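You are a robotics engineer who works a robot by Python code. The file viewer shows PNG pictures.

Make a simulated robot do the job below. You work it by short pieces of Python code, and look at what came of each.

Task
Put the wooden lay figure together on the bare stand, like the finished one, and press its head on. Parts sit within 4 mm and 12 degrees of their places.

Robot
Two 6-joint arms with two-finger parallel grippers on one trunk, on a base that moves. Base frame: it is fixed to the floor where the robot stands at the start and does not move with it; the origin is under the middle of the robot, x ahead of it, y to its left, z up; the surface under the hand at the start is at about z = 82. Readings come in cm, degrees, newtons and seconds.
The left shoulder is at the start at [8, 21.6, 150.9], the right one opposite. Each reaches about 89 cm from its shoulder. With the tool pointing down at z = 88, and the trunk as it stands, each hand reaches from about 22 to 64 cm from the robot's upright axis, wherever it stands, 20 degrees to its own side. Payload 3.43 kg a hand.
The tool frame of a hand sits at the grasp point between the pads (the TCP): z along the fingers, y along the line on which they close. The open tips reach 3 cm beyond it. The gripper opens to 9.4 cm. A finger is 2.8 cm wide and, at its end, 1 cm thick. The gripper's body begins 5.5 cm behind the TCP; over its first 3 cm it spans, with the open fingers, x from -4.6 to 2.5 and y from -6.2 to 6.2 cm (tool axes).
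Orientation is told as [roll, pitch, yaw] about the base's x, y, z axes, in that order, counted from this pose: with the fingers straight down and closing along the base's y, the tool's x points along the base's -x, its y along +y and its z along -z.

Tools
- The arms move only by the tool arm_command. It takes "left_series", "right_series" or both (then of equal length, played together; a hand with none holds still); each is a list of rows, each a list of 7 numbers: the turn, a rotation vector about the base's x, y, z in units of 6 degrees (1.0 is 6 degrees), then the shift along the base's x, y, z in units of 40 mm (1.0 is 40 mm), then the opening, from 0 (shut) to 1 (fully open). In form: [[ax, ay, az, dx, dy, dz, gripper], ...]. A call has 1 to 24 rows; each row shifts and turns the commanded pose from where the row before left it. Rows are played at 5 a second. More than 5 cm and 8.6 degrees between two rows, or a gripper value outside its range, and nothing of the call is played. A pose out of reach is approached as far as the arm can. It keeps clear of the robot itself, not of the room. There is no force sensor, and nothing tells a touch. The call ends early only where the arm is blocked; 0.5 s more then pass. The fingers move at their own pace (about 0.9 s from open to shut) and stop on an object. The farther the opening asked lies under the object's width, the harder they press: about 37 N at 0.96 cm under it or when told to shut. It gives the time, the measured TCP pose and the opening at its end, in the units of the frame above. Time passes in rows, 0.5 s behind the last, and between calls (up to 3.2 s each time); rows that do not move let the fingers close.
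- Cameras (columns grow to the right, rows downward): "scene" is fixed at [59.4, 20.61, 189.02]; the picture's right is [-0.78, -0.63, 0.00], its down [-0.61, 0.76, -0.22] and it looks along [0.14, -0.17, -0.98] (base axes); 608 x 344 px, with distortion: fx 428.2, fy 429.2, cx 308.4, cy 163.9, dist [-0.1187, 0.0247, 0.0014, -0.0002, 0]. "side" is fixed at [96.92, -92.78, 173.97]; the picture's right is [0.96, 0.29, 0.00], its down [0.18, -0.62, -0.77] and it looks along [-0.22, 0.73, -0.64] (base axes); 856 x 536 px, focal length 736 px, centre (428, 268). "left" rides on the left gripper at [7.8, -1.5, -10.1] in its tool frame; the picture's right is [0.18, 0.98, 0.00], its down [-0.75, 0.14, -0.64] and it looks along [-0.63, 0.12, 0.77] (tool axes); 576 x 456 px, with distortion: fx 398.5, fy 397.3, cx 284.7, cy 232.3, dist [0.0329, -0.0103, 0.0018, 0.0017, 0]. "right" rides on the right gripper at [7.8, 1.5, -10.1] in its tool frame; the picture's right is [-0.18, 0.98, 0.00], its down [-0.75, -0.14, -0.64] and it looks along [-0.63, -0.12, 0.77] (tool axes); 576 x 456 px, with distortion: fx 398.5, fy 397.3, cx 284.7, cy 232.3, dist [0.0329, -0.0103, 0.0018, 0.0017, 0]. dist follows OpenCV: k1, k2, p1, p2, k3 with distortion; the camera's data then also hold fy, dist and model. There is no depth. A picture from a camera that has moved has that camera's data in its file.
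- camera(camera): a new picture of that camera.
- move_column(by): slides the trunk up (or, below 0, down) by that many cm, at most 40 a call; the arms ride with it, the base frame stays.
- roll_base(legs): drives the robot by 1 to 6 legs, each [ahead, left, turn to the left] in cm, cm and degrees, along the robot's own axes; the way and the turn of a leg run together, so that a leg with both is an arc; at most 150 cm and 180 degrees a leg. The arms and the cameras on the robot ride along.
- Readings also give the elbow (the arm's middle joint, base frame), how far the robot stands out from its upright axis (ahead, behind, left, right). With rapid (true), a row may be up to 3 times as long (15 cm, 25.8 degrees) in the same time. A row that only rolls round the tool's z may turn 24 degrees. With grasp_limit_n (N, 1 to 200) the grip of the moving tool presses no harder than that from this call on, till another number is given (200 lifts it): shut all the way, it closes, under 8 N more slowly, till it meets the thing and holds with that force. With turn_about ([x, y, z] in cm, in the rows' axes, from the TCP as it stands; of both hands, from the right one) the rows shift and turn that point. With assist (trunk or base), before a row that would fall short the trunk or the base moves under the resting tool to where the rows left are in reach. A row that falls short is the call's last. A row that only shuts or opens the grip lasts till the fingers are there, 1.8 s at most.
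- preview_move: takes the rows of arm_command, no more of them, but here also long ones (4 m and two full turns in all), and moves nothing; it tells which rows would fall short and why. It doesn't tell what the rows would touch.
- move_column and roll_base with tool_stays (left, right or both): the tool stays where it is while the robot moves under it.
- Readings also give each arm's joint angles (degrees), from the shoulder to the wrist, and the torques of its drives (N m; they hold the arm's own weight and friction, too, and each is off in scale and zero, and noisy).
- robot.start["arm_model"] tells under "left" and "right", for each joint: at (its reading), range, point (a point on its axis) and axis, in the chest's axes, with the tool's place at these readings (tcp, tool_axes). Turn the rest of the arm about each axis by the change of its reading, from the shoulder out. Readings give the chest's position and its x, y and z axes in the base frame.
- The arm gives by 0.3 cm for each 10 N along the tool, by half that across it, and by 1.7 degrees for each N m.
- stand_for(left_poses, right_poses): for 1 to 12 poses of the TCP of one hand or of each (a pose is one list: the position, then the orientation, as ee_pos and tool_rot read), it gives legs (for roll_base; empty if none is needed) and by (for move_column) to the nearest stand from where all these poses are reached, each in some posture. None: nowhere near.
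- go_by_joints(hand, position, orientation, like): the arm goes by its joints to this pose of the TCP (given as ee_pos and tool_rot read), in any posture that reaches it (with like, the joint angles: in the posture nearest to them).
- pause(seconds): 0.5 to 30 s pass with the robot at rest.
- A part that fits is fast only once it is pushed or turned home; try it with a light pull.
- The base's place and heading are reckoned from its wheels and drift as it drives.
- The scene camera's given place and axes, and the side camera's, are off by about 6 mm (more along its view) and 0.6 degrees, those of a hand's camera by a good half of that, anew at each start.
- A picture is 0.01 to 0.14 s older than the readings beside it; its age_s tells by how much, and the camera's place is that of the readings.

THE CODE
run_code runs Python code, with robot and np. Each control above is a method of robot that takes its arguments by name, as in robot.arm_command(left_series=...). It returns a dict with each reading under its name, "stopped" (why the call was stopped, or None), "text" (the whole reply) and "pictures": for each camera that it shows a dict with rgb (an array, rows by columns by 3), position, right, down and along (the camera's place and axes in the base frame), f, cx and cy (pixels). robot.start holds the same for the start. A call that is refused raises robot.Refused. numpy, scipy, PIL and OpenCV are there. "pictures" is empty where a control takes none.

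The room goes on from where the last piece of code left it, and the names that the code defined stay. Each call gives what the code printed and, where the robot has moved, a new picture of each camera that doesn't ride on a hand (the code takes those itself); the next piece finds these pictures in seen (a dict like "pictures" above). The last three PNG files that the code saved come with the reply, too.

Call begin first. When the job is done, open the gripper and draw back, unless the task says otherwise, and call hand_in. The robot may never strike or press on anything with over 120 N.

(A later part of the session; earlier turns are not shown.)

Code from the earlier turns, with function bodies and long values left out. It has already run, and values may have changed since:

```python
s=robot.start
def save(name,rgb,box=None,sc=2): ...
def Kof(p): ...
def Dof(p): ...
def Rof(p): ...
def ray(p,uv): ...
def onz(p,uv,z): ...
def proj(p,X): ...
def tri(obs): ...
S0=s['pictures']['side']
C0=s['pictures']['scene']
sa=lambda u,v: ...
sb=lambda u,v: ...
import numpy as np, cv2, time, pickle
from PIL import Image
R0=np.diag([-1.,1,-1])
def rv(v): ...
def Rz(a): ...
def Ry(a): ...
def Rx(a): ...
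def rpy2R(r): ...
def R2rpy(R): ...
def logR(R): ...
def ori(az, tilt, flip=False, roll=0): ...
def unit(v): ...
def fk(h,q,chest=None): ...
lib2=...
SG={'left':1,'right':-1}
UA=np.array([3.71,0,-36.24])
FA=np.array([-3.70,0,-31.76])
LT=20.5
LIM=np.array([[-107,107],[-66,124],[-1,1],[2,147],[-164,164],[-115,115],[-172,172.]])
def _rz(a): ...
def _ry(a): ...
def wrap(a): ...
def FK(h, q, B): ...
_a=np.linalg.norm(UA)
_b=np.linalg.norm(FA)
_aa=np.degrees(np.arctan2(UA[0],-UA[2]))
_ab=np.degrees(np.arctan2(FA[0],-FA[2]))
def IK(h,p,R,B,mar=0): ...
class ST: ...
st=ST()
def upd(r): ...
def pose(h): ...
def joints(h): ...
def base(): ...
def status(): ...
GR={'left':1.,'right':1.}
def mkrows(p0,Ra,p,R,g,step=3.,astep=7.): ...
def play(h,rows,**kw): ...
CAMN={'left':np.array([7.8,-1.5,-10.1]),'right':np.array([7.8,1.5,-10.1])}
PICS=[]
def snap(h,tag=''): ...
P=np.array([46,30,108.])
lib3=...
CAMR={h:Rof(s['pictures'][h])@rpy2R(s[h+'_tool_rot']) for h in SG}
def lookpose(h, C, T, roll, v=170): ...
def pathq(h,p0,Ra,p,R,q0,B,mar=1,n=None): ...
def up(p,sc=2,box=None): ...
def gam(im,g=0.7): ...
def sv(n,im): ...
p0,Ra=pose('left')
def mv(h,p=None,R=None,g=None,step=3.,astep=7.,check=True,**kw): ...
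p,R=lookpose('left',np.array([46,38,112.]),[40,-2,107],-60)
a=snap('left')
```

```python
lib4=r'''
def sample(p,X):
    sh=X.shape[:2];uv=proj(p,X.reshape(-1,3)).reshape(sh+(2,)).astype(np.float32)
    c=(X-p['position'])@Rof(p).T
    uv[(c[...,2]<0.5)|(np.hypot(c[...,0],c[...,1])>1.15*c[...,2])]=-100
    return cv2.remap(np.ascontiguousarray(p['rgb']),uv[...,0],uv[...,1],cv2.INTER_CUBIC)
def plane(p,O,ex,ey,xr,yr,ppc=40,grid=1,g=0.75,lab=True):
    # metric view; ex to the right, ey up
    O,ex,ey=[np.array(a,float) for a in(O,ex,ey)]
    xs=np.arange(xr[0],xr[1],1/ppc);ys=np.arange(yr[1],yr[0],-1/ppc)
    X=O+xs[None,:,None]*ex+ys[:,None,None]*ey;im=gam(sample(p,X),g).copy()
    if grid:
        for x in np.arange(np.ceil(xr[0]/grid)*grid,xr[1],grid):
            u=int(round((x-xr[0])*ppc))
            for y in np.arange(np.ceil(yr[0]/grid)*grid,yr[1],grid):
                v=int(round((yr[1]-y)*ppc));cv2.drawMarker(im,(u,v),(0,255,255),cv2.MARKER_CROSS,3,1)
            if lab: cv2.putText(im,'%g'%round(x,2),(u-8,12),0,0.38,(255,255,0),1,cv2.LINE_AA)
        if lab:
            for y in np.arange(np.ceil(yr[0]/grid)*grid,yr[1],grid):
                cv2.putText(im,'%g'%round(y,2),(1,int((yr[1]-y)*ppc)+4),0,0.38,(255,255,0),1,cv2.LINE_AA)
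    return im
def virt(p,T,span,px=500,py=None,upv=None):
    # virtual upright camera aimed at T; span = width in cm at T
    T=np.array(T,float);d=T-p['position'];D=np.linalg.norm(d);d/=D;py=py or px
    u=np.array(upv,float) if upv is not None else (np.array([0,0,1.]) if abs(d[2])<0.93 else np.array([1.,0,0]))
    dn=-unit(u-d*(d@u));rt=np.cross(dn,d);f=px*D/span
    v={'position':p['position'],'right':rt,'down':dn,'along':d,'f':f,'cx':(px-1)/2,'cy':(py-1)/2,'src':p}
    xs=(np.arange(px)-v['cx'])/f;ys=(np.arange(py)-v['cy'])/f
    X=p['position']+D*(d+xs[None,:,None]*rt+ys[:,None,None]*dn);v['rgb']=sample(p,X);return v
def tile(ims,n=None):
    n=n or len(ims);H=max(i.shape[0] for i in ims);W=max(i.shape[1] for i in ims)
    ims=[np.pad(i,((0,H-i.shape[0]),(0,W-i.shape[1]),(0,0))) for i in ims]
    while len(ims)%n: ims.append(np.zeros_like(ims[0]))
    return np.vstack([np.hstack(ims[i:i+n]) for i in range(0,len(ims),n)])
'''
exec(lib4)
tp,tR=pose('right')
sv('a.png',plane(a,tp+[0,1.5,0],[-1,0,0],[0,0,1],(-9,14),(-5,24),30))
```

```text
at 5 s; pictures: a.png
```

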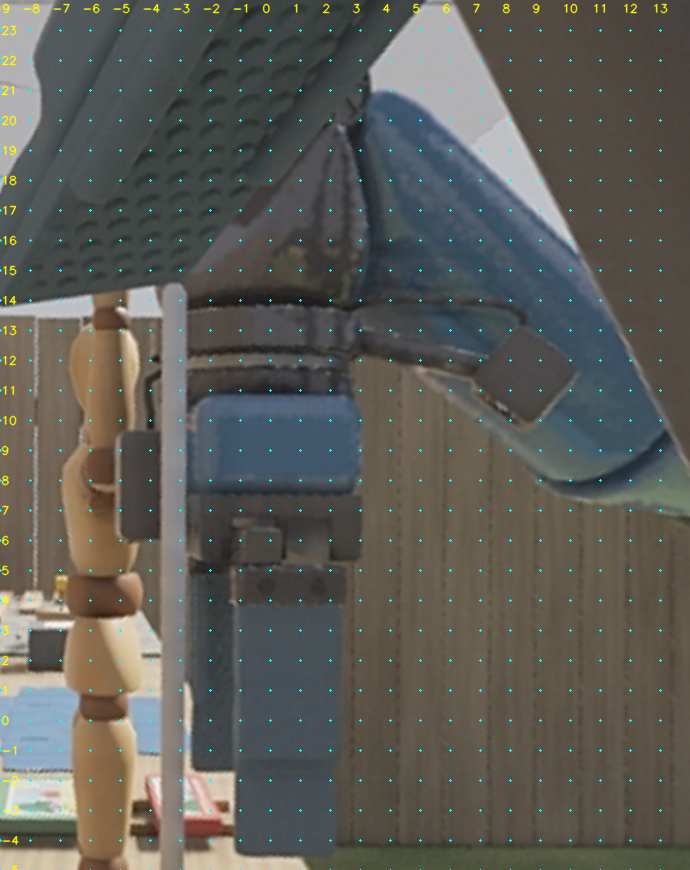

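```python
lib5=r'''
def caps(a,b,r,r2=None):
    a,b=np.array(a,float),np.array(b,float);r2=r if r2 is None else r2
    n=max(2,int(np.linalg.norm(b-a)/(0.7*min(r,r2)))+1);t=np.linspace(0,1,n)[:,None]
    return np.hstack([a+(b-a)*t,r+(r2-r)*t])
def disc(c,R,z,r=0.9):
    L=[[c[0],c[1],z-r,r]]
    for rr in np.arange(R-r,0.5,-1.2):
        for t in np.linspace(0,2*np.pi,int(rr*5)+3)[:-1]: L.append([c[0]+rr*np.cos(t),c[1]+rr*np.sin(t),z-r,r])
    return np.array(L)
OB={}
def dseg(P,a,b):
    d=b-a;t=np.clip((P-a)@d/(d@d+1e-9),0,1);return np.linalg.norm(P-a-t[:,None]*d,axis=1)
def dbox(P,lo,hi):
    lo,hi=np.array(lo),np.array(hi);q=np.abs(P-(lo+hi)/2)-(hi-lo)/2
    return np.linalg.norm(np.maximum(q,0),axis=1)+np.minimum(q.max(1),0)
def toolprims(h,w):
    g=SG[h];a=w/2;bx={'body':([-2.6,-5.7,-11],[2.6,5.7,-5.5]),'box':([-4.6,-3.5,-9.8],[-2.5,3.5,-5.5])}
    for sg,n in((1,'+'),(-1,'-')):
        y=sorted([sg*a,sg*(a+1.0)]);bx['tip'+n]=([-1.4,y[0],0.3],[1.4,y[1],3.0])
        y=sorted([sg*a,sg*(a+1.6)]);bx['fin'+n]=([-1.5,y[0],-5.5],[1.5,y[1],0.3])
    cp={'cam':([8.6,-1.6*g,-11.4],[8.6,-1.6*g,-11.3],2.1),'camarm':([3,-.5*g,-13.2],[8.4,-1.6*g,-12.8],1.2),'flange':([0,0,-14],[0,0,-20.5],3.6),'wrist':([0,0,-20.4],[0,0,-20.5],5.0)}
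    return bx,cp
def armcaps(h,q,B):
    p,R,S,E,W=FK(h,q,B);Rb=_rz(B[2])@_rz(SG[h]*q[0])@_ry(-q[1]-q[3]);P5=E+Rb@np.array([-3.7,0,-10.17])
    return p,R,{'upper':(S,E,6.2),'elbow':(E,P5,5.5),'fore':(P5,W,4.3)}
TAB=[30.,93.,-52.,63.,82.0]
def ztab(X):
    z=np.where((X[:,0]>TAB[0]-3)&(X[:,1]>TAB[2]-3),TAB[4],-1e3);return np.where(X[:,0]>52,TAB[4]+0.85,z)
def obs(skip=()):
    names=[k for k in OB if k not in skip];return np.vstack([OB[k] for k in names]),np.concatenate([[k]*len(OB[k]) for k in names])
def clear_tool(h,p,R,w,O):
    P,N=O;L=(P[:,:3]-p)@R;m=np.linalg.norm(L-[0,0,-9],axis=1)<26;L=L[m];r=P[m,3];N=N[m];bx,cp=toolprims(h,w);out=[]
    for k,(lo,hi) in bx.items():
        if len(L): d=dbox(L,lo,hi)-r;i=d.argmin();out.append((d[i],k,N[i]))
        X=p+np.array([[x,y,z] for x in(lo[0],hi[0]) for y in(lo[1],hi[1]) for z in(lo[2],hi[2])])@R.T
        out.append(((X[:,2]-ztab(X)).min(),k,'table'));out.append((94-X[:,0].max(),k,'wall'))
    for k,(a,b,rr) in cp.items():
        a,b=np.array(a),np.array(b)
        if len(L): d=dseg(L,a,b)-r-rr;i=d.argmin();out.append((d[i],k,N[i]))
        X=p+np.array([a,b])@R.T;out.append(((X[:,2]-ztab(X)).min()-rr,k,'table'));out.append((94-X[:,0].max()-rr,k,'wall'))
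    return out
def clear_arm(h,q,B,O):
    P,N=O;p,R,C=armcaps(h,q,B);out=[]
    for k,(a,b,rr) in C.items():
        d=dseg(P[:,:3],a,b)-P[:,3]-rr;i=d.argmin();out.append((d[i],k,N[i]))
        X=a+(b-a)*np.linspace(0,1,6)[:,None];out.append(((dbox(X,[TAB[0],TAB[2],70],[TAB[1],TAB[3],TAB[4]])).min()-rr,k,'table'))
    return out
def clear(h,q,B,w,O):
    p,R=FK(h,q,B)[:2];return min(clear_tool(h,p,R,w,O)+clear_arm(h,q,B,O))
def robspheres(h,q,B,w=9.4):
    p,R,C=armcaps(h,q,B);L=[caps(a,b,r) for a,b,r in C.values()]
    T=[caps([0,y,-8],[0,y,-7.9],4.2) for y in(-3.5,3.5)]+[caps([0,0,-12],[0,0,-20.5],4,5),caps([4,0,-13],[8.6,-1.6*SG[h],-11.4],2.1)]+[caps([0,y,-4],[0,y,2],1.7) for y in(-w/2-.7,w/2+.7)]
    for t in T: t[:,:3]=p+t[:,:3]@R.T
    return np.vstack(L+T)
def other(h): return 'left' if h=='right' else 'right'
def obs2(h,skip=(),B=None):
    P,N=obs(skip);o=other(h);Q=robspheres(o,joints(o),base() if B is None else B,st.r[o+'_gripper_width'])
    return np.vstack([P,Q]),np.concatenate([N,['otherarm']*len(Q)])
def fmt(c): return '%.1f %s/%s'%c
def chk(h,wps,skip=(),w=None,q0=None,B=None):
    B=base() if B is None else B;q=joints(h) if q0 is None else q0;p0,Ra=FK(h,q,B)[:2];O=obs2(h,skip,B);w=st.r[h+'_gripper_width'] if w is None else w;res=[]
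    for p,R in wps:
        p=np.array(p,float);Q=pathq(h,p0,Ra,p,R,q,B,-0.2)
        if Q is None: res.append(None);return res,q
        res.append(min(clear(h,qq,B,w,O) for qq in Q));q=Q[-1];p0,Ra=p,R
    return res,q
def mv(h,p=None,R=None,g=None,step=3.,astep=7.,cl=1.0,skip=(),**kw):
    p0,Ra=pose(h);p=p0 if p is None else np.array(p,float);R=Ra if R is None else R
    if cl is not None:
        res,_=chk(h,[(p,R)],skip,None if g is None else max(g*9.4,st.r[h+'_gripper_width']))
        if res[0] is None: raise RuntimeError('path not feasible')
        if res[0][0]<cl: raise RuntimeError('clearance '+fmt(res[0]))
    if g is not None: GR[h]=g
    r=play(h,mkrows(p0,Ra,p,R,GR[h],step,astep),**kw)
    if r.get('stopped'): raise RuntimeError('stopped')
    p1,R1=pose(h);return p1-p,logR(R1@R.T)
'''
exec(lib5)
OB['rod']=caps([42.35,8.05,84],[42.35,8.05,117],0.45)
OB['stand']=disc([42.35,8.05],7.3,84.1)
OB['fig']=np.vstack([disc([43,-20],7.3,84.1),caps([43,-22.1,85],[43,-22.1,104],1.9),caps([43,-17.9,85],[43,-17.9,104],1.9),caps([43,-20,104],[43,-20,112],3.8),caps([43,-20,112],[43,-20,120],2.4),
  caps([43,-30.6,112],[43.5,-9.5,112],1.9),caps([43,-30.6,112],[43,-30.6,123],1.6),caps([43.6,-9.5,112],[43.6,-9.5,123],1.6),caps([43,-22.1,85],[47,-22.1,85],1.3),caps([43,-17.9,85],[47,-17.9,85],1.3)])
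PT={'kneeL':[59.54,25.79,85.02,1.3],'footL':[64.5,28,86.7,3],'neck':[70.95,24.37,84.7,1],'pelvis':[72.73,34.93,86.65,3.6],'shinL':[80.51,34.42,92.34,1.4],'foreA':[81.5,41.25,89.66,1.],'foreB':[79.42,25.12,89.31,1.],'thighL':[78.24,15.5,91.2,1.7],'thighR':[79.3,-6.41,91.54,1.7],'chest':[79.54,-18.48,89.16,5],'waist':[68.57,-21.4,84.95,1.9],'kneeR':[74.28,-22.32,84.52,1.3],'shinR':[79.67,-30.24,91.84,1.4],'footR':[73.5,-31,86.29,3],'head':[61.61,-22.8,88,1.9],'handR':[70.24,-6.42,86.92,1.2],'handL':[69.82,20.45,86.77,1.2],'uarmL':[63.5,17.5,86,4],'uarmR':[60,-29.5,86,4]}
for k,v in PT.items(): OB[k]=caps([v[0],v[1],80],[v[0],v[1],v[2]-v[3]*0.6],v[3])
print(fmt(clear('right',joints('right'),base(),9.4,obs2('right'))))
for wps in ([([33,-2.2,101],ori(0,15)),([29,-4,104],ori(0,40)),([28,-20,106],ori(0,50))],
            [([38,-2.2,104],ori(0,20)),([31,-4,104],ori(20,40)),([28,-20,106],ori(10,50))]):
    print(chk('right',wps))
```

```text
0.7 body/fig
([(np.float64(1.6080025990369369), 'body', np.str_('fig')), (np.float64(7.932472227290946), 'box', np.str_('fig')), (np.float64(7.692072953466821), 'tip-', np.str_('fig'))], array([-20.14, -52.83,   0.  , 137.29, -24.82, -38.93,  33.05]))
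([(np.float64(1.227847341475035), 'body', np.str_('fig')), (np.float64(3.56186970926039), 'box', np.str_('fig')), (np.float64(5.732122103705142), 'tip-', np.str_('fig'))], array([ 13.96, -52.65,   0.  , 137.26,  28.45, -40.77, -38.25]))
at 5 s; pictures: none, as the robot has not moved
```

```python
print(mv('right',[33,-2.0,101],ori(0,15),cl=0.5,step=1.5,astep=4))
print(mv('right',[29,-4,104],ori(0,40)))
print(mv('right',[31,-20,110],ori(0,45)))
status()
b=snap('right');sv('a.png',gam(up(b))[::-1,::-1])
```

```text
(array([-0.06,  0.16, -0.05]), array([-0.1 ,  0.2 , -0.03]))
(array([ 0.6 ,  0.23, -0.4 ]), array([0.08, 3.5 , 0.06]))
(array([-0.06,  0.21,  0.17]), array([-0.07,  0.1 ,  0.13]))
left [ 42.72  25.79 111.14] [  68.3  -11.5 -155.5] w 9.41 q [  38.     0.7    0.   103.3   72.4 -111.6 -160.5]
right [ 30.94 -19.79 110.17] [ -0.1 -44.9   0.2] w 9.38 q [-10.2 -45.7   0.  145.5  -8.6 -55.6  12. ]
base [  0.01   0.22   0.01 150.91] [0.04, -0.29, -0.0] t 9.4
at 9 s; pictures: scene, side, a.png
```

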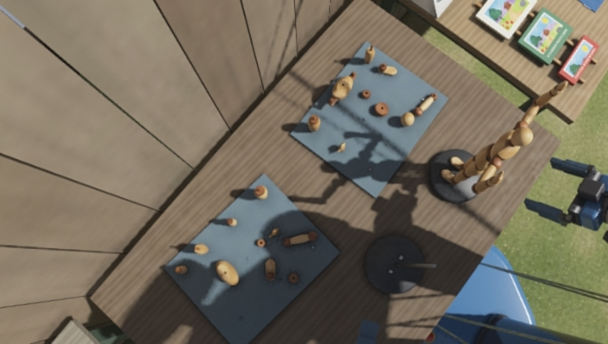

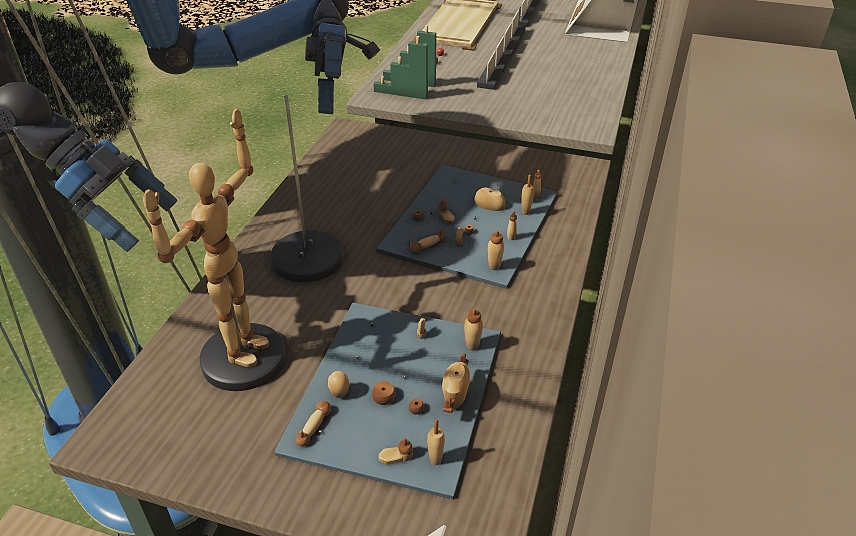

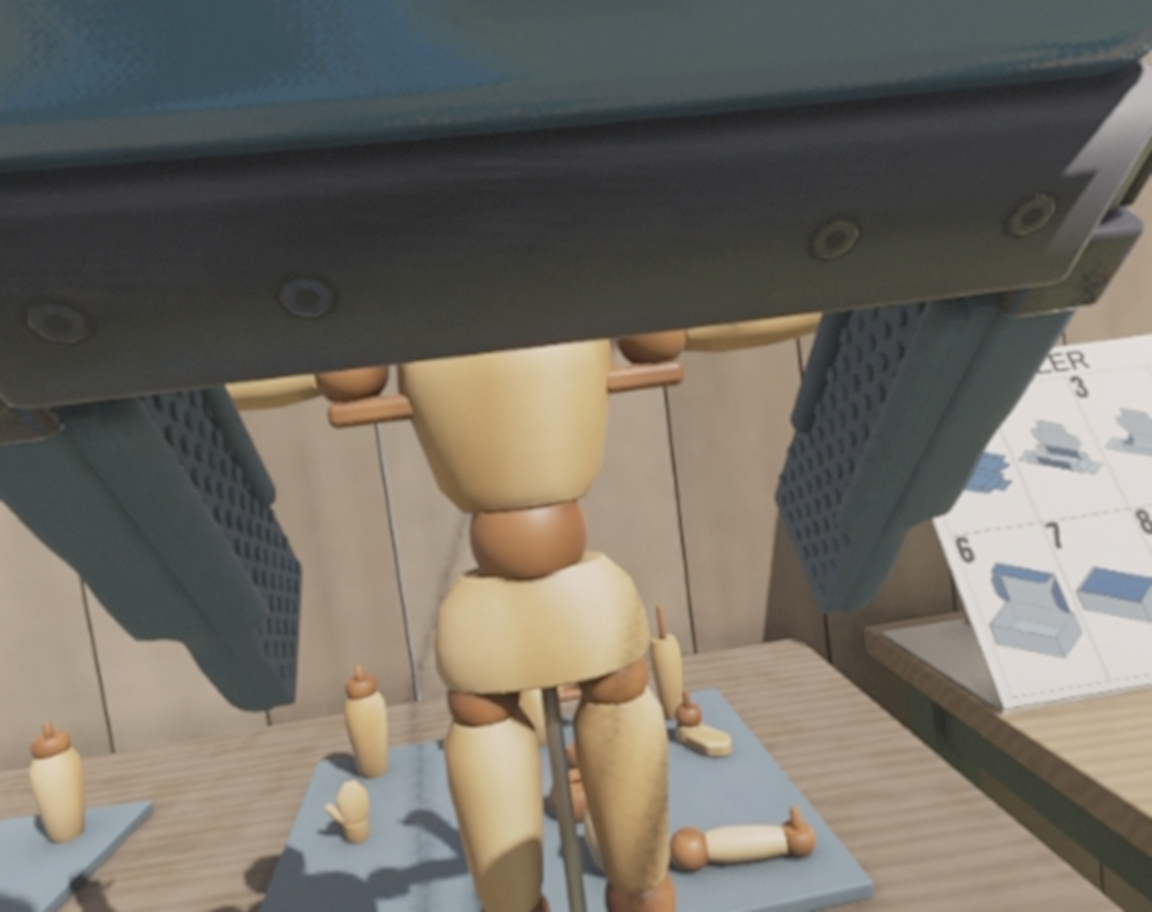

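```python
print(st.r['text'])
```

```text
clock: 9.4
left_ee_pos: [42.72, 25.79, 111.14]
left_tool_rot: [68.3, -11.5, -155.5]
left_gripper_width: 9.41
left_joint angles: [38.0, 0.7, 0.0, 103.3, 72.4, -111.6, -160.5]
left_joint torques: [0.55, 8.37, -0.03, 7.58, 0.85, 0.27, 0.08]
left_elbow: [11.39, 24.09, 114.57]
right_ee_pos: [30.94, -19.79, 110.17]
right_tool_rot: [-0.1, -44.9, 0.2]
right_gripper_width: 9.38
right_joint angles: [-10.2, -45.7, 0.0, 145.5, -8.6, -55.6, 12.0]
right_joint torques: [0.14, -3.92, 0.12, 7.96, -0.1, 0.66, 0.0]
right_elbow: [-15.01, -25.71, 122.95]
right joints allow a turn about the tool's z of: [160.0, -180.0]
trunk travel left (down, up): [-84.0, 0.0]
robot x, y, heading: [0.04, -0.29, -0.0]
stands out: [48.2, 33.2, 49.7, 31.3]
chest position: [0.01, 0.22, 150.91]
chest axes: [[1.0, 0.0002, 0.0], [-0.0002, 1.0, -0.0011], [0.0, 0.0011, 1.0]]
at 9 s; pictures: none, as the robot has not moved
```

```python
print(mv('right',[34,-20,119],ori(0,50),step=2))
b1=snap('right','figtop')
print(mv('right',[35,-26,118],ori(0,50),step=2))
b2=snap('right','figR')
print(mv('right',[35,-13,118],ori(0,50),step=2))
b3=snap('right','figL')
print(mv('right',[32,-20,96],ori(0,40),step=2))
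b4=snap('right','figlow')
status()
sv('a.png',tile([gam(up(x,1.3))[::-1,::-1] for x in(b1,b4,b3,b2)],2))
```

```text
Traceback (most recent call last):
  File "code11", line 2, in <module>
    print(mv('right',[34,-20,119],ori(0,50),step=2))
          ~~^^^^^^^^^^^^^^^^^^^^^^^^^^^^^^^^^^^^^^^
RuntimeError: path not feasible
at 9 s; pictures: none, as the robot has not moved
```

```python
print(mv('right',[35,-20,114],ori(0,70),step=2,astep=5))
b1=snap('right','figtop')
print(mv('right',[36,-27,114],ori(0,70),step=2))
b2=snap('right','figR')
print(mv('right',[36,-13,114],ori(0,70),step=2))
b3=snap('right','figL')
print(mv('right',[32,-20,96],ori(0,35),step=2,astep=5))
b4=snap('right','figlow')
status()
sv('a.png',tile([gam(up(x,1.3))[::-1,::-1] for x in(b1,b4,b3,b2)],2))
```

```text
(array([-0.11, -0.16, -0.09]), array([ 0.07, -0.3 ,  0.39]))
Traceback (most recent call last):
  File "code12", line 4, in <module>
    print(mv('right',[36,-27,114],ori(0,70),step=2))
          ~~^^^^^^^^^^^^^^^^^^^^^^^^^^^^^^^^^^^^^^^
RuntimeError: path not feasible
at 11 s; pictures: scene, side
```

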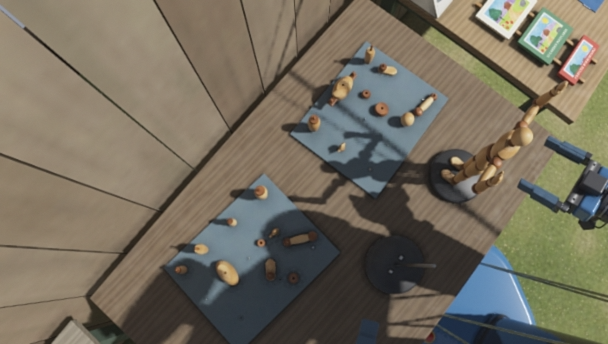

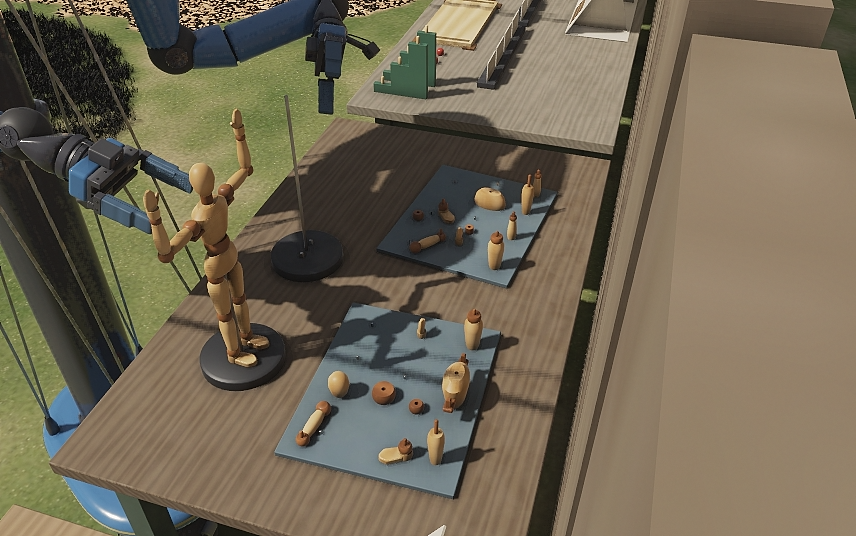

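```python
print(mv('right',[33,-20,96],ori(0,35),step=2,astep=5))
b4=snap('right','figlow')
status()
sv('a.png',gam(up(b1,2))[::-1,::-1])
sv('b.png',plane(b4,[43,0,0],[0,-1,0],[0,0,1],(12,28),(81,103),40))
```

```text
(array([0.17, 0.02, 0.15]), array([-0.08, -0.2 , -0.26]))
left [ 42.71  25.67 111.34] [  68.4  -11.5 -155.6] w 9.41 q [  38.     0.7    0.   103.3   72.4 -111.6 -160.5]
right [ 33.17 -19.98  96.15] [ -0.1 -35.2  -0.2] w 9.38 q [ -7.  -35.3   0.  120.7  -5.6 -50.6   9.4]
base [ -0.03   0.06   0.   150.82] [0.05, -0.3, -0.0] t 13.6
at 14 s; pictures: scene, side, a.png, b.png
```

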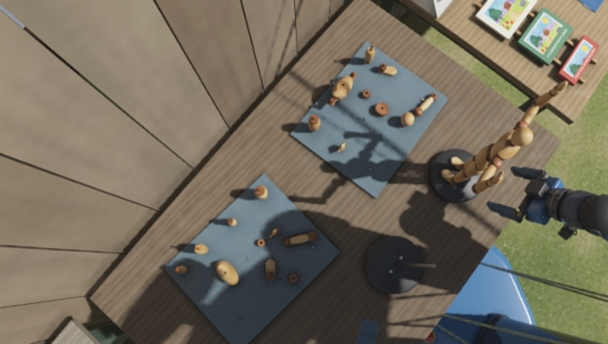

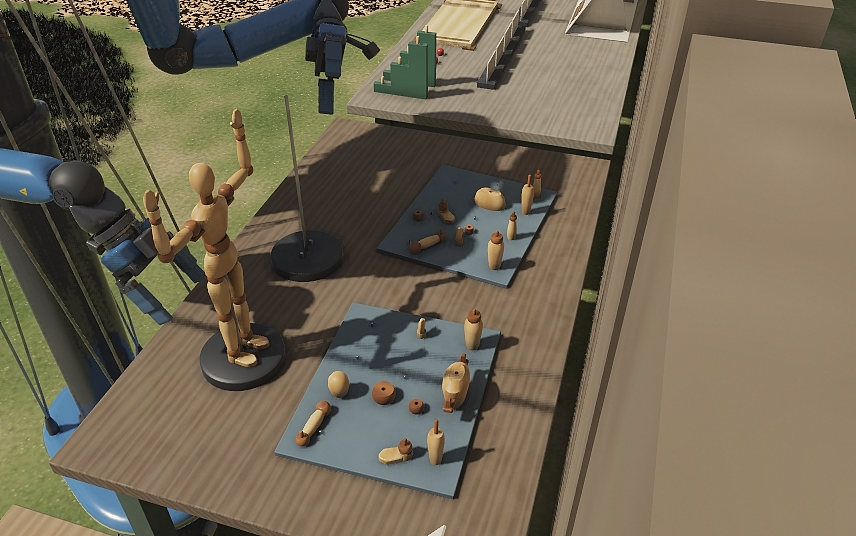

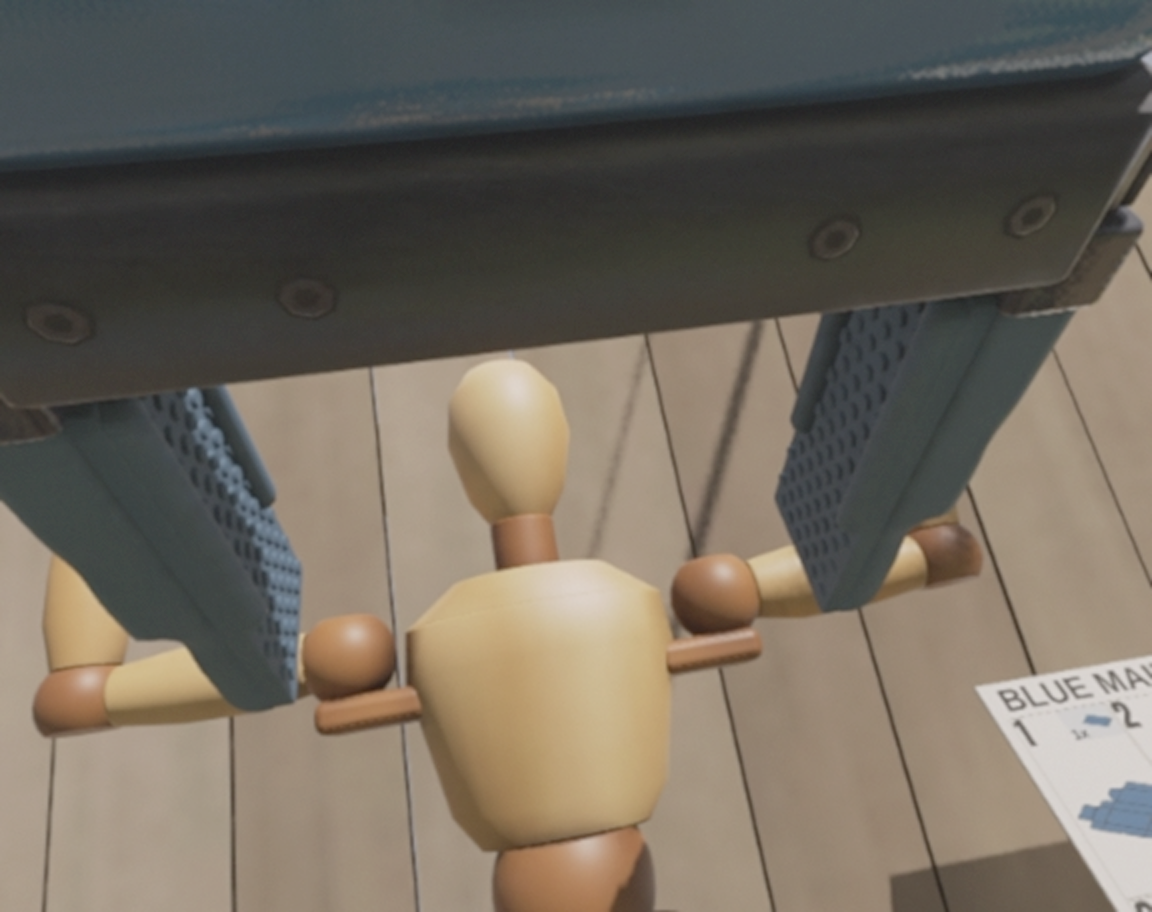

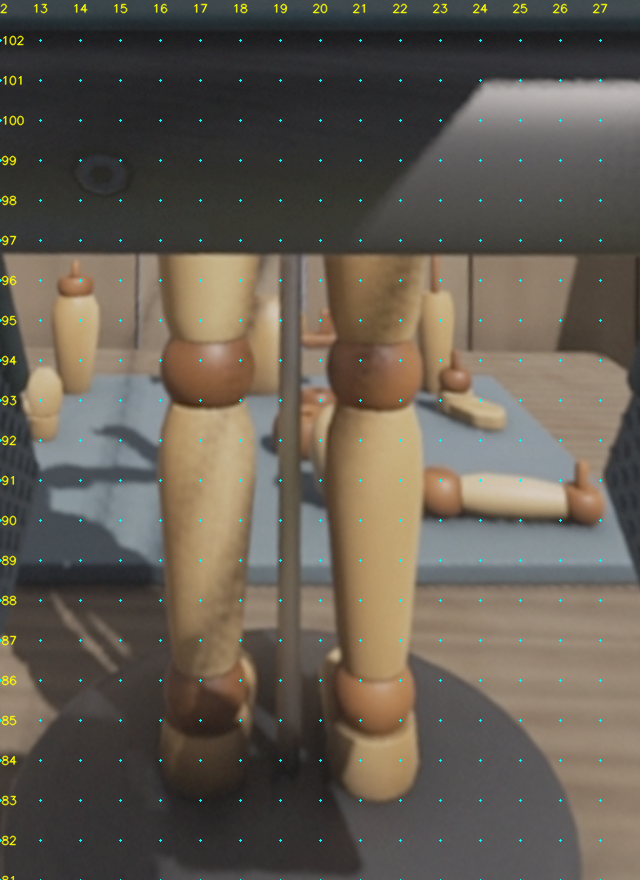

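```python
print(chk('right',[([27,-24,100],ori(0,25)),([20,-36,103],ori(-30,10))]))
print(chk('left',[([46,40,104],ori(0,5)),([58,28,99],ori(0,10))]))
print(mv('right',[27,-24,100],ori(0,25),step=2,astep=5))
print(mv('right',[20,-36,103],ori(-30,10),step=2,astep=5))
print(mv('left',[46,40,104],ori(0,5)))
print(mv('left',[58,28,99],ori(0,10)))
a=snap('left');status()
sv('a.png',gam(up(a,2))[::-1,::-1])
```

```text
([(np.float64(6.3162081332730535), 'box', np.str_('fig')), (np.float64(10.659064825143279), 'box', np.str_('fig'))], array([ 54.79, -31.9 ,   0.  , 137.68,   4.2 , -96.67, -23.97]))
([(np.float64(13.175420894157835), 'tip+', np.str_('rod')), (np.float64(10.153027754689223), 'tip+', np.str_('footL'))], array([  7.81,  18.47,   0.  ,  80.95,   1.35, -89.51,  -7.71]))
(array([-0.04,  0.09, -0.18]), array([-0.18, -0.  ,  0.02]))
(array([ 7.01, 12.05, -3.22]), array([ -4.17, -14.49,  29.84]))
(array([-0.27, -0.1 ,  0.13]), array([-0.2 ,  0.3 , -0.12]))
(array([ 0.18,  0.11, -0.08]), array([0.49, 0.1 , 0.19]))
left [58.18 28.11 98.92] [ 0.5 -9.9  0.1] w 9.41 q [  7.8  18.7   0.   80.3   1.  -89.2  -7.7]
right [ 27.13 -24.09  99.76] [ -0.3 -24.9   0.1] w 9.38 q [ 12.8 -41.2   0.  132.9   5.5 -67.3 -13.8]
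base [ -0.05  -0.09   0.01 150.84] [0.05, -0.3, -0.0] t 21.8
at 22 s; pictures: scene, side, a.png
```

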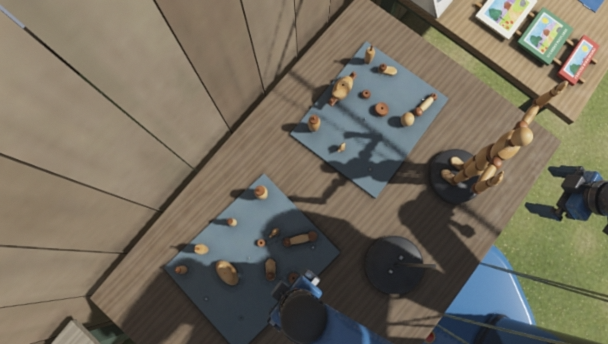

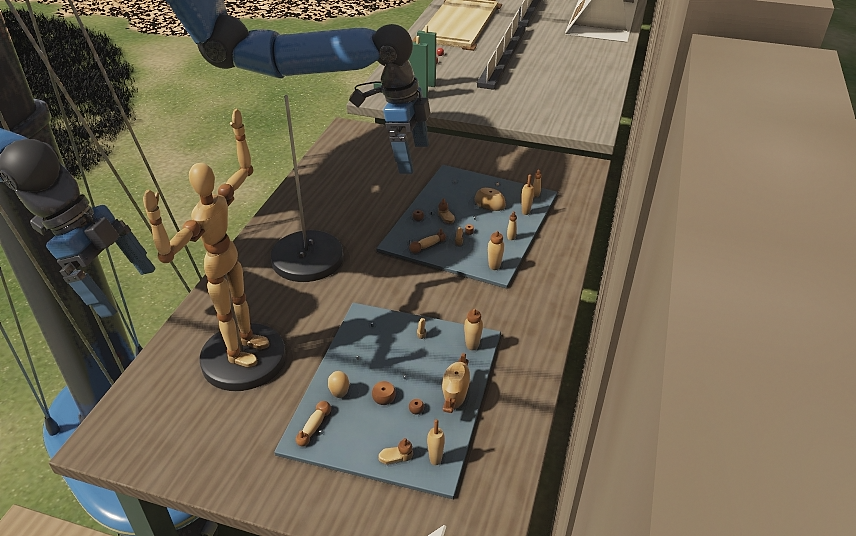

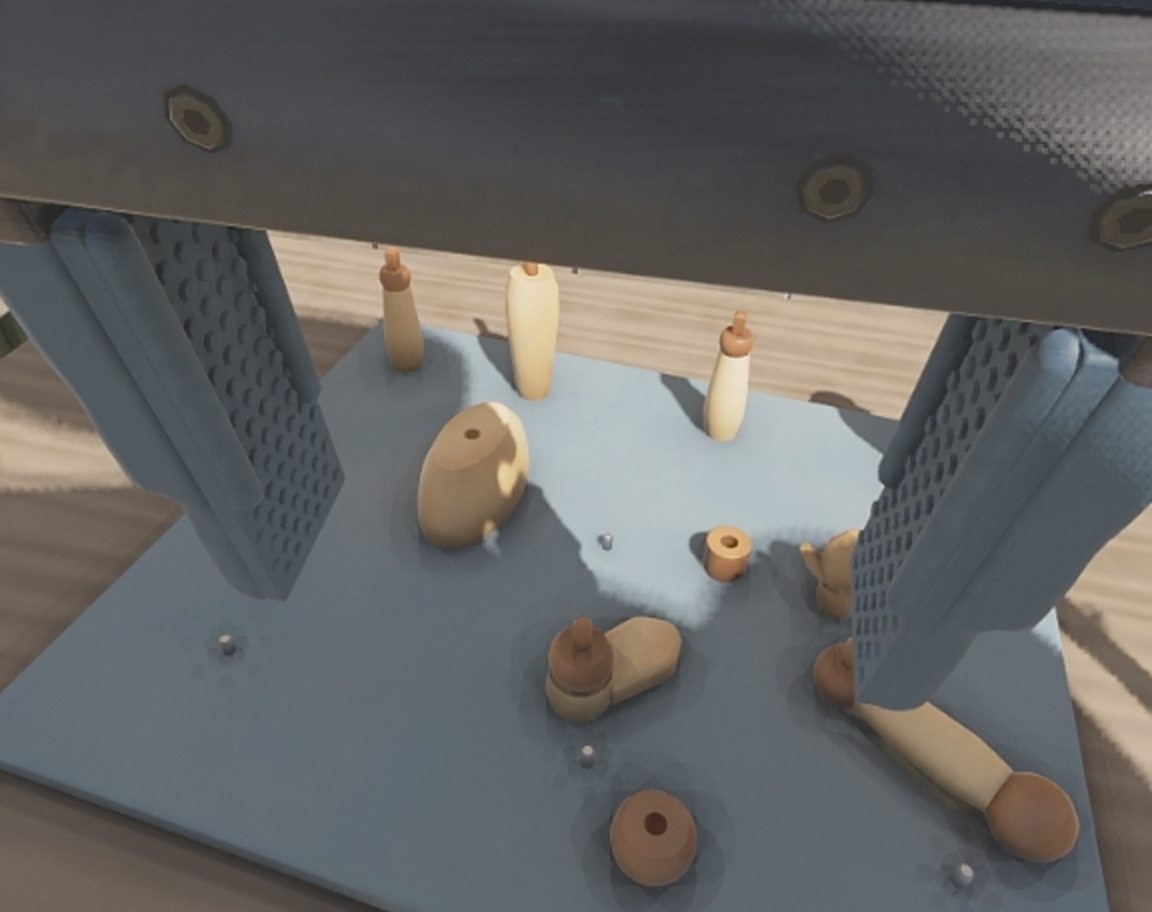

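```python
p0,Ra=pose('right')
print(robot.preview_move(right_series=mkrows(p0,Ra,[20,-36,103],ori(-30,10),1,2,5))['text'])
print(robot.preview_move(right_series=mkrows(p0,Ra,[24,-45,103],ori(-30,10),1,2,5))['text'])
def mv(h,p=None,R=None,g=None,step=3.,astep=7.,cl=1.0,skip=(),tol=1.0,**kw):
    p0,Ra=pose(h);p=p0 if p is None else np.array(p,float);R=Ra if R is None else R
    if cl is not None:
        res,_=chk(h,[(p,R)],skip,None if g is None else max(g*9.4,st.r[h+'_gripper_width']))
        if res[0] is None: raise RuntimeError('path not feasible')
        if res[0][0]<cl: raise RuntimeError('clearance '+fmt(res[0]))
    if g is not None: GR[h]=g
    r=play(h,mkrows(p0,Ra,p,R,GR[h],step,astep),**kw)
    if r.get('stopped'): raise RuntimeError('stopped')
    p1,R1=pose(h);e=(p1-p,logR(R1@R.T))
    if np.linalg.norm(e[0])>tol or np.linalg.norm(e[1])>3*tol: print(r['text'][:700]);raise RuntimeError('fell short %s %s'%e)
    return e
```

```text
right hand would fall short: row 1, 2, 3, 4, 5, 6, 7, 8 (row 1: the arm would meet the robot's body; short by 1.8 cm and 4.0 degrees; no clear posture reaches the last pose from here; it does with the base 14.1 cm ahead and 14.1 to the left; it does with the tool turned by [-26.0, 15.0, -5.0] degrees about the base axes; with assist the robot looks for a place from which the rows are in reach)
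right hand would fall short: row 1, 2, 3, 4, 5, 6, 7, 8, 9, 10, 11 (row 1: the arm would meet the robot's body; short by 1.9 cm and 3.0 degrees; the last pose is in reach with the trunk moved by -5.0 cm; with assist the robot looks for a place from which the rows are in reach)
at 22 s; pictures: scene, side
```

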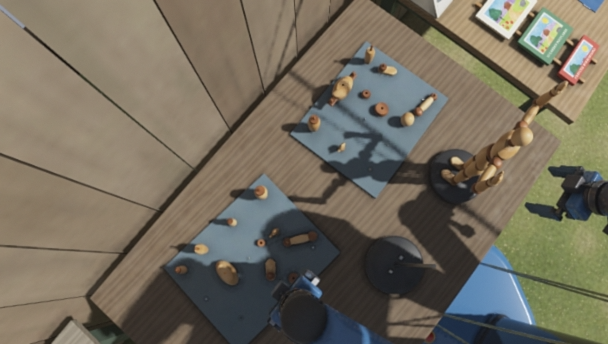

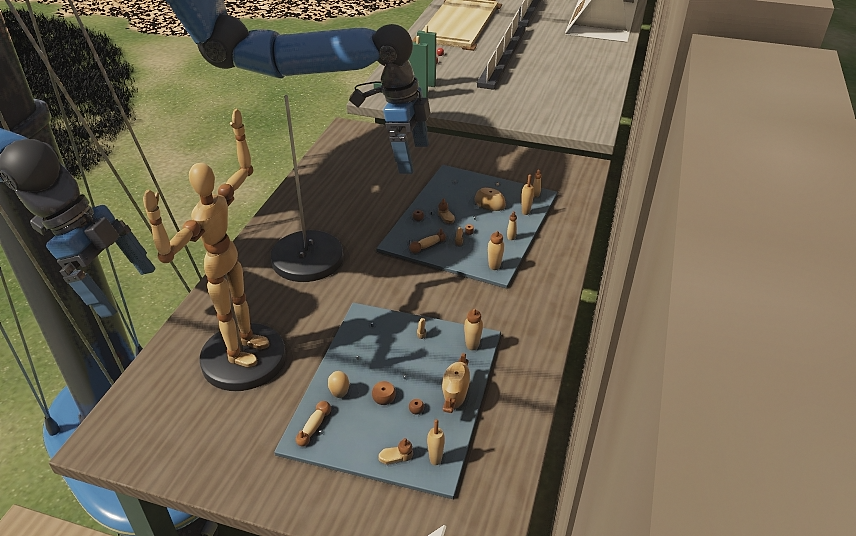

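```python
_ca=clear_arm
def clear_arm(h,q,B,O):
    out=_ca(h,q,B,O);p,R,S,E,W=FK(h,q,B);Rb=_rz(B[2])
    for n,X,r in(('elbow',E,0),('wrist',W,0),('tcp',p,0)):
        l=Rb.T@(X-[B[0],B[1],0]);out.append((np.hypot(l[0]+12,l[1])-15.5,n,'column'))
    return out
print(onz(C0,sb(1298,308),82),onz(C0,sb(1260,365),82),onz(S0,(50,468),82),onz(S0,(337,118),82),onz(S0,(610,160),82),onz(S0,(348,103),82),onz(S0,(537,505),82))
print(mv('right',[30,-26,96],ori(-10,3),step=2,astep=5))
print(mv('right',[25,-38,96],ori(-45,0),step=2,astep=5))
print(mv('right',[12,-46,96],ori(-80,0),step=2,astep=5))
V=[]
for p,R in (([62,28,92],ori(0,5)),([64,20,92],ori(-10,10)),([62,36,93],ori(0,5))):
    print(mv('left',p,R));V.append(snap('left'))
status()
sv('a.png',gam(up(V[0],2.5,(100,0,450,310)))[::-1,::-1]);sv('b.png',gam(up(V[1],2.5,(100,0,450,310)))[::-1,::-1])
```

```text
[ 25.47 -53.12  82.  ] [ 25.62 -45.98  82.  ] [ 25.51 -47.38  82.  ] [26.2  62.89 82.  ] [95.43 62.32 82.  ] [25.93 71.33 82.  ] [ 95.09 -33.03  82.  ]
(array([0.04, 0.06, 0.1 ]), array([ 0.38, -0.17,  0.02]))
clock: 24.4
left_ee_pos: [58.24, 28.16, 98.75]
left_tool_rot: [0.1, -10.0, 0.1]
left_gripper_width: 9.41
left_joint angles: [8.0, 18.6, 0.0, 80.4, 1.3, -89.1, -7.9]
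left_joint torques: [0.36, 14.26, -0.03, 8.04, -0.23, 0.4, 0.13]
left_elbow: [22.79, 23.63, 117.65]
right_ee_pos: [28.21, -29.99, 95.97]
right_tool_rot: [0.4, -1.9, -22.1]
right_gripper_width: 9.38
right_joint angles: [23.0, -23.0, 0.0, 120.4, 0.4, -95.4, -0.8]
right_joint torques: [-0.66, 0.99, 0.11, 6.55, -0.03, 0.01, 0.05]
right_elbow: [-2.3, -17.63, 116.26]
right hand out of reach, approached as far as the arm can: row 3 (row 3: the arm would meet the robot's body; short by 0.4 cm and 1.0 degrees)
right joints allow a turn ab
Traceback (most recent call last):
  File "code16", line 10, in <module>
    print(mv('right',[25,-38,96],ori(-45,0),step=2,astep=5))
          ~~^^^^^^^^^^^^^^^^^^^^^^^^^^^^^^^^^^^^^^^^^^^^^^^
  File "code15", line 15, in mv
    if np.linalg.norm(e[0])>tol or np.linalg.norm(e[1])>3*tol: print(r['text'][:700]);raise RuntimeError('fell short %s %s'%e)
                                                                                      ^^^^^^^^^^^^^^^^^^^^^^^^^^^^^^^^^^^^^^^^
RuntimeError: fell short [ 3.21  8.01 -0.03] [-0.72 -1.82 22.9 ]
at 24 s; pictures: scene, side
```

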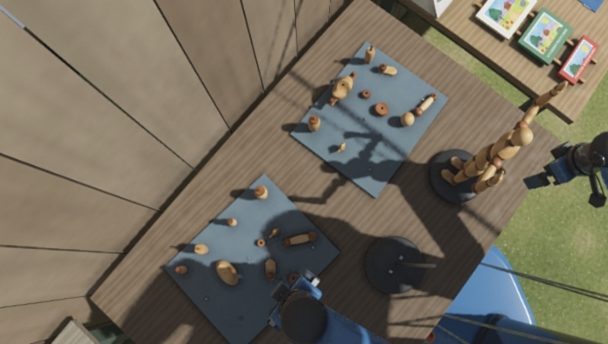

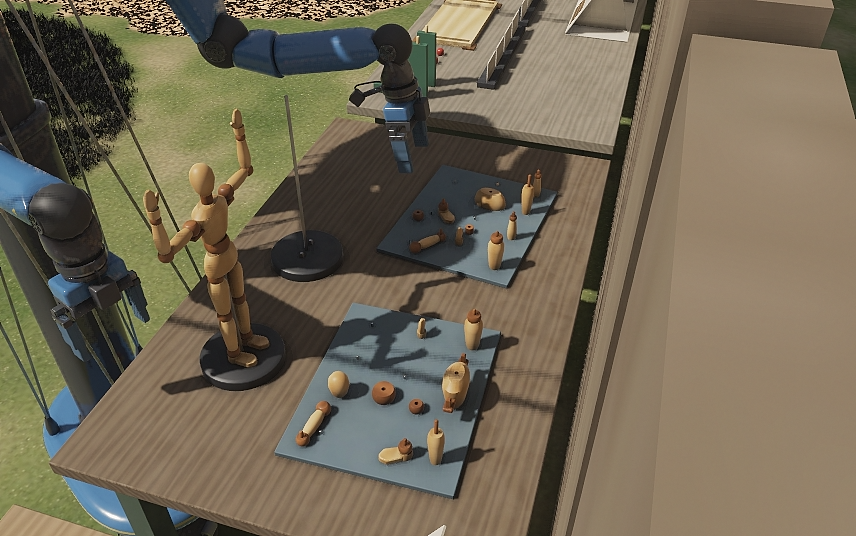

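```python
TAB=[25.4,95.,-47.5,63.,82.0]
def clear_arm(h,q,B,O):
    out=_ca(h,q,B,O);p,R,S,E,W=FK(h,q,B);Rb=_rz(B[2])
    for n,X,r in(('elbow',E,0),('wrist',W,0),('tcp',p,0)):
        l=Rb.T@(X-[B[0],B[1],0]);out.append((2*(np.hypot(l[0]-np.clip(l[0],-8,0),l[1])-17.2),n,'column'))
    return out
print(mv('right',[33,-31,96],ori(-22,0),step=2,astep=5,cl=0))
print(mv('right',[30,-45,96],ori(-45,0),step=2,astep=5))
print(mv('right',[10,-52,96],ori(-85,0),step=3,astep=5))
V=[]
for p,R in (([62,28,92],ori(0,5)),([64,20,93],ori(-10,10)),([62,36,93],ori(0,5))):
    print(mv('left',p,R));V.append(snap('left'))
status()
sv('a.png',gam(up(V[0],2.5,(100,0,450,310)))[::-1,::-1]);sv('b.png',gam(up(V[1],2.5,(100,0,450,310)))[::-1,::-1])
```

```text
(array([-0.15,  0.15,  0.05]), array([-0.41,  0.06, -0.1 ]))
(array([ 0.13, -0.21, -0.13]), array([ 0.42, -0.14,  0.2 ]))
(array([-0.09,  0.1 , -0.02]), array([-0.09, -0.11, -0.4 ]))
(array([-0.11, -0.08,  0.17]), array([-0. , -0.2, -0.1]))
(array([-0.19, -0.05,  0.16]), array([0.31, 0.05, 0.25]))
(array([0.36, 0.44, 0.  ]), array([-0.3 ,  0.  , -0.23]))
left [62.36 36.44 93.  ] [-0.3 -5.  -0.2] w 9.41 q [ 15.8  35.8   0.   42.2   1.7 -73.2 -16.4]
right [  9.82 -51.81  96.  ] [ -0.1   0.  -85.4] w 9.38 q [  86.3   -8.4    0.   108.7   -0.1 -100.2   -1. ]
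base [ -0.06   0.13   0.   150.93] [0.05, -0.3, -0.0] t 33.9
at 34 s; pictures: scene, side, a.png, b.png
```

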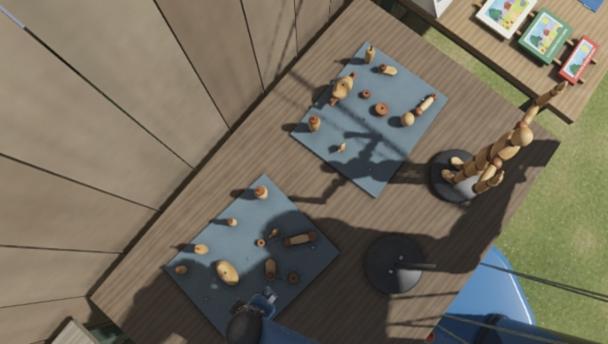

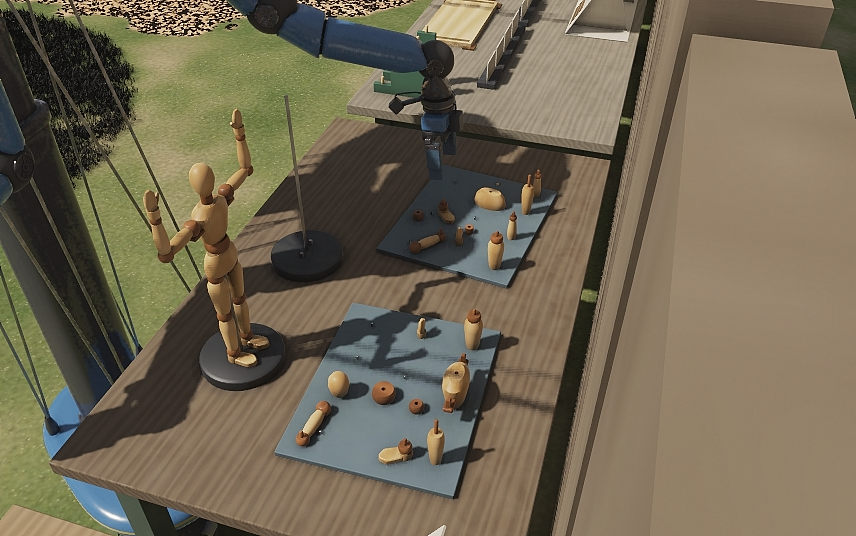

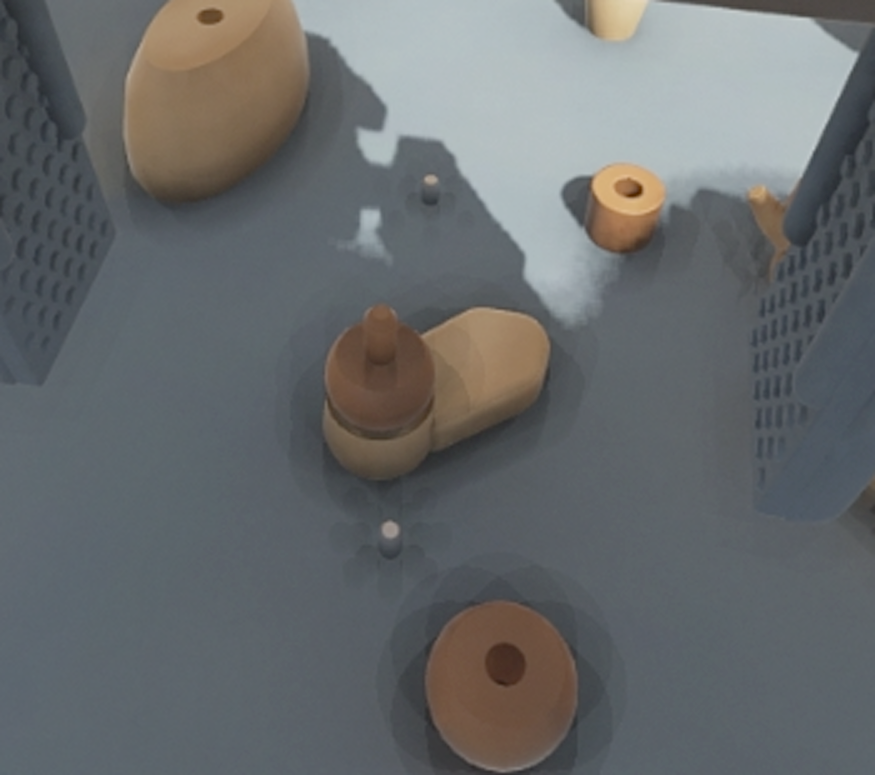

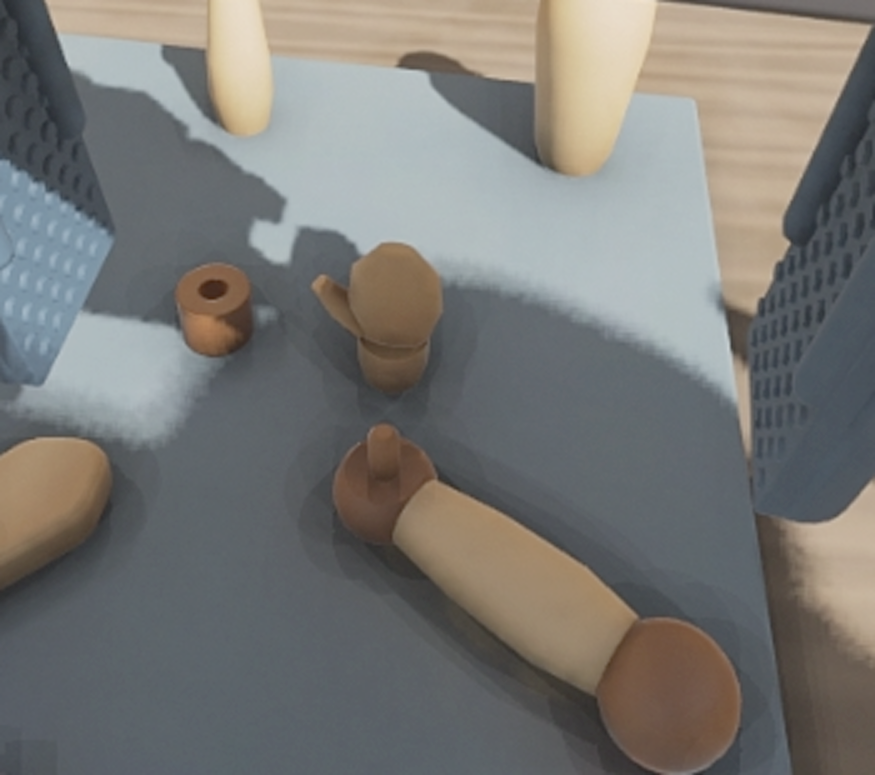

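```python
np.set_printoptions(precision=3)
for p in PICS:
    h=p['cam'];f,R=FK(h,p['q'],p['base'])[:2]
    Rt=Rof(p).T@CAMR[h]
    print(p['id'],h,p['tR'].T@(p['position']-p['tp']),logR(Rt@p['tR'].T),'fk',f-p['tp'],logR(R@p['tR'].T))
for i in range(3):
    r=upd(robot.pause(seconds=1));print(r['left_ee_pos'],r['left_tool_rot'],r['left_joint angles'],r['chest position'])
    p=snap('left');print(p['position'],p['along'],p['tp'])
```

```text
0 left [  7.829  -1.464 -10.23 ] [ 0.178 -0.013 -0.14 ] fk [-0.049  0.03  -0.021] [ 0.008  0.063 -0.011]
1 right [  7.807   1.367 -10.168] [ 0.004 -0.094  0.084] fk [-0.029  0.011  0.045] [ 0.043 -0.046  0.051]
2 right [ 7.731  1.437 -9.989] [ 0.027  0.061 -0.045] fk [-0.031  0.067  0.041] [-0.015  0.092 -0.135]
3 right [  7.953   1.46  -10.006] [-0.064  0.012  0.092] fk [-0.076  0.011 -0.024] [-0.104  0.034 -0.001]
4 left [  7.696  -1.506 -10.087] [-0.016 -0.056 -0.263] fk [-0.112 -0.126 -0.081] [-0.165  0.055 -0.123]
5 left [  7.771  -1.515 -10.136] [-0.029 -0.065  0.085] fk [-0.139 -0.     0.01 ] [ 0.055 -0.033  0.136]
6 left [  7.429  -1.521 -10.106] [ 0.031 -0.056 -0.082] fk [ 0.065 -0.069  0.094] [-0.072  0.034  0.062]
7 left [  7.869  -1.463 -10.047] [-0.084 -0.047 -0.076] fk [-0.194 -0.002  0.085] [ 0.055 -0.069  0.039]
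[62.25, 36.16, 93.09] [-0.2, -4.9, -0.1] [15.7, 35.9, 0.0, 42.1, 1.6, -73.3, -16.2] [0.06, -0.11, 150.81]
[ 53.62  34.78 102.38] [ 0.695  0.114 -0.71 ] [62.25 36.16 93.09]
[62.26, 36.18, 93.08] [-0.2, -4.9, -0.1] [15.7, 35.9, 0.0, 42.1, 1.6, -73.3, -16.2] [0.07, -0.08, 150.81]
[ 53.62  34.8  102.37] [ 0.695  0.114 -0.71 ] [62.26 36.18 93.08]
[62.26, 36.18, 93.09] [-0.2, -4.9, -0.1] [15.7, 35.9, 0.0, 42.1, 1.6, -73.3, -16.2] [0.07, -0.09, 150.81]
[ 53.62  34.8  102.38] [ 0.695  0.114 -0.71 ] [62.26 36.18 93.09]
at 37 s; pictures: scene, side
```

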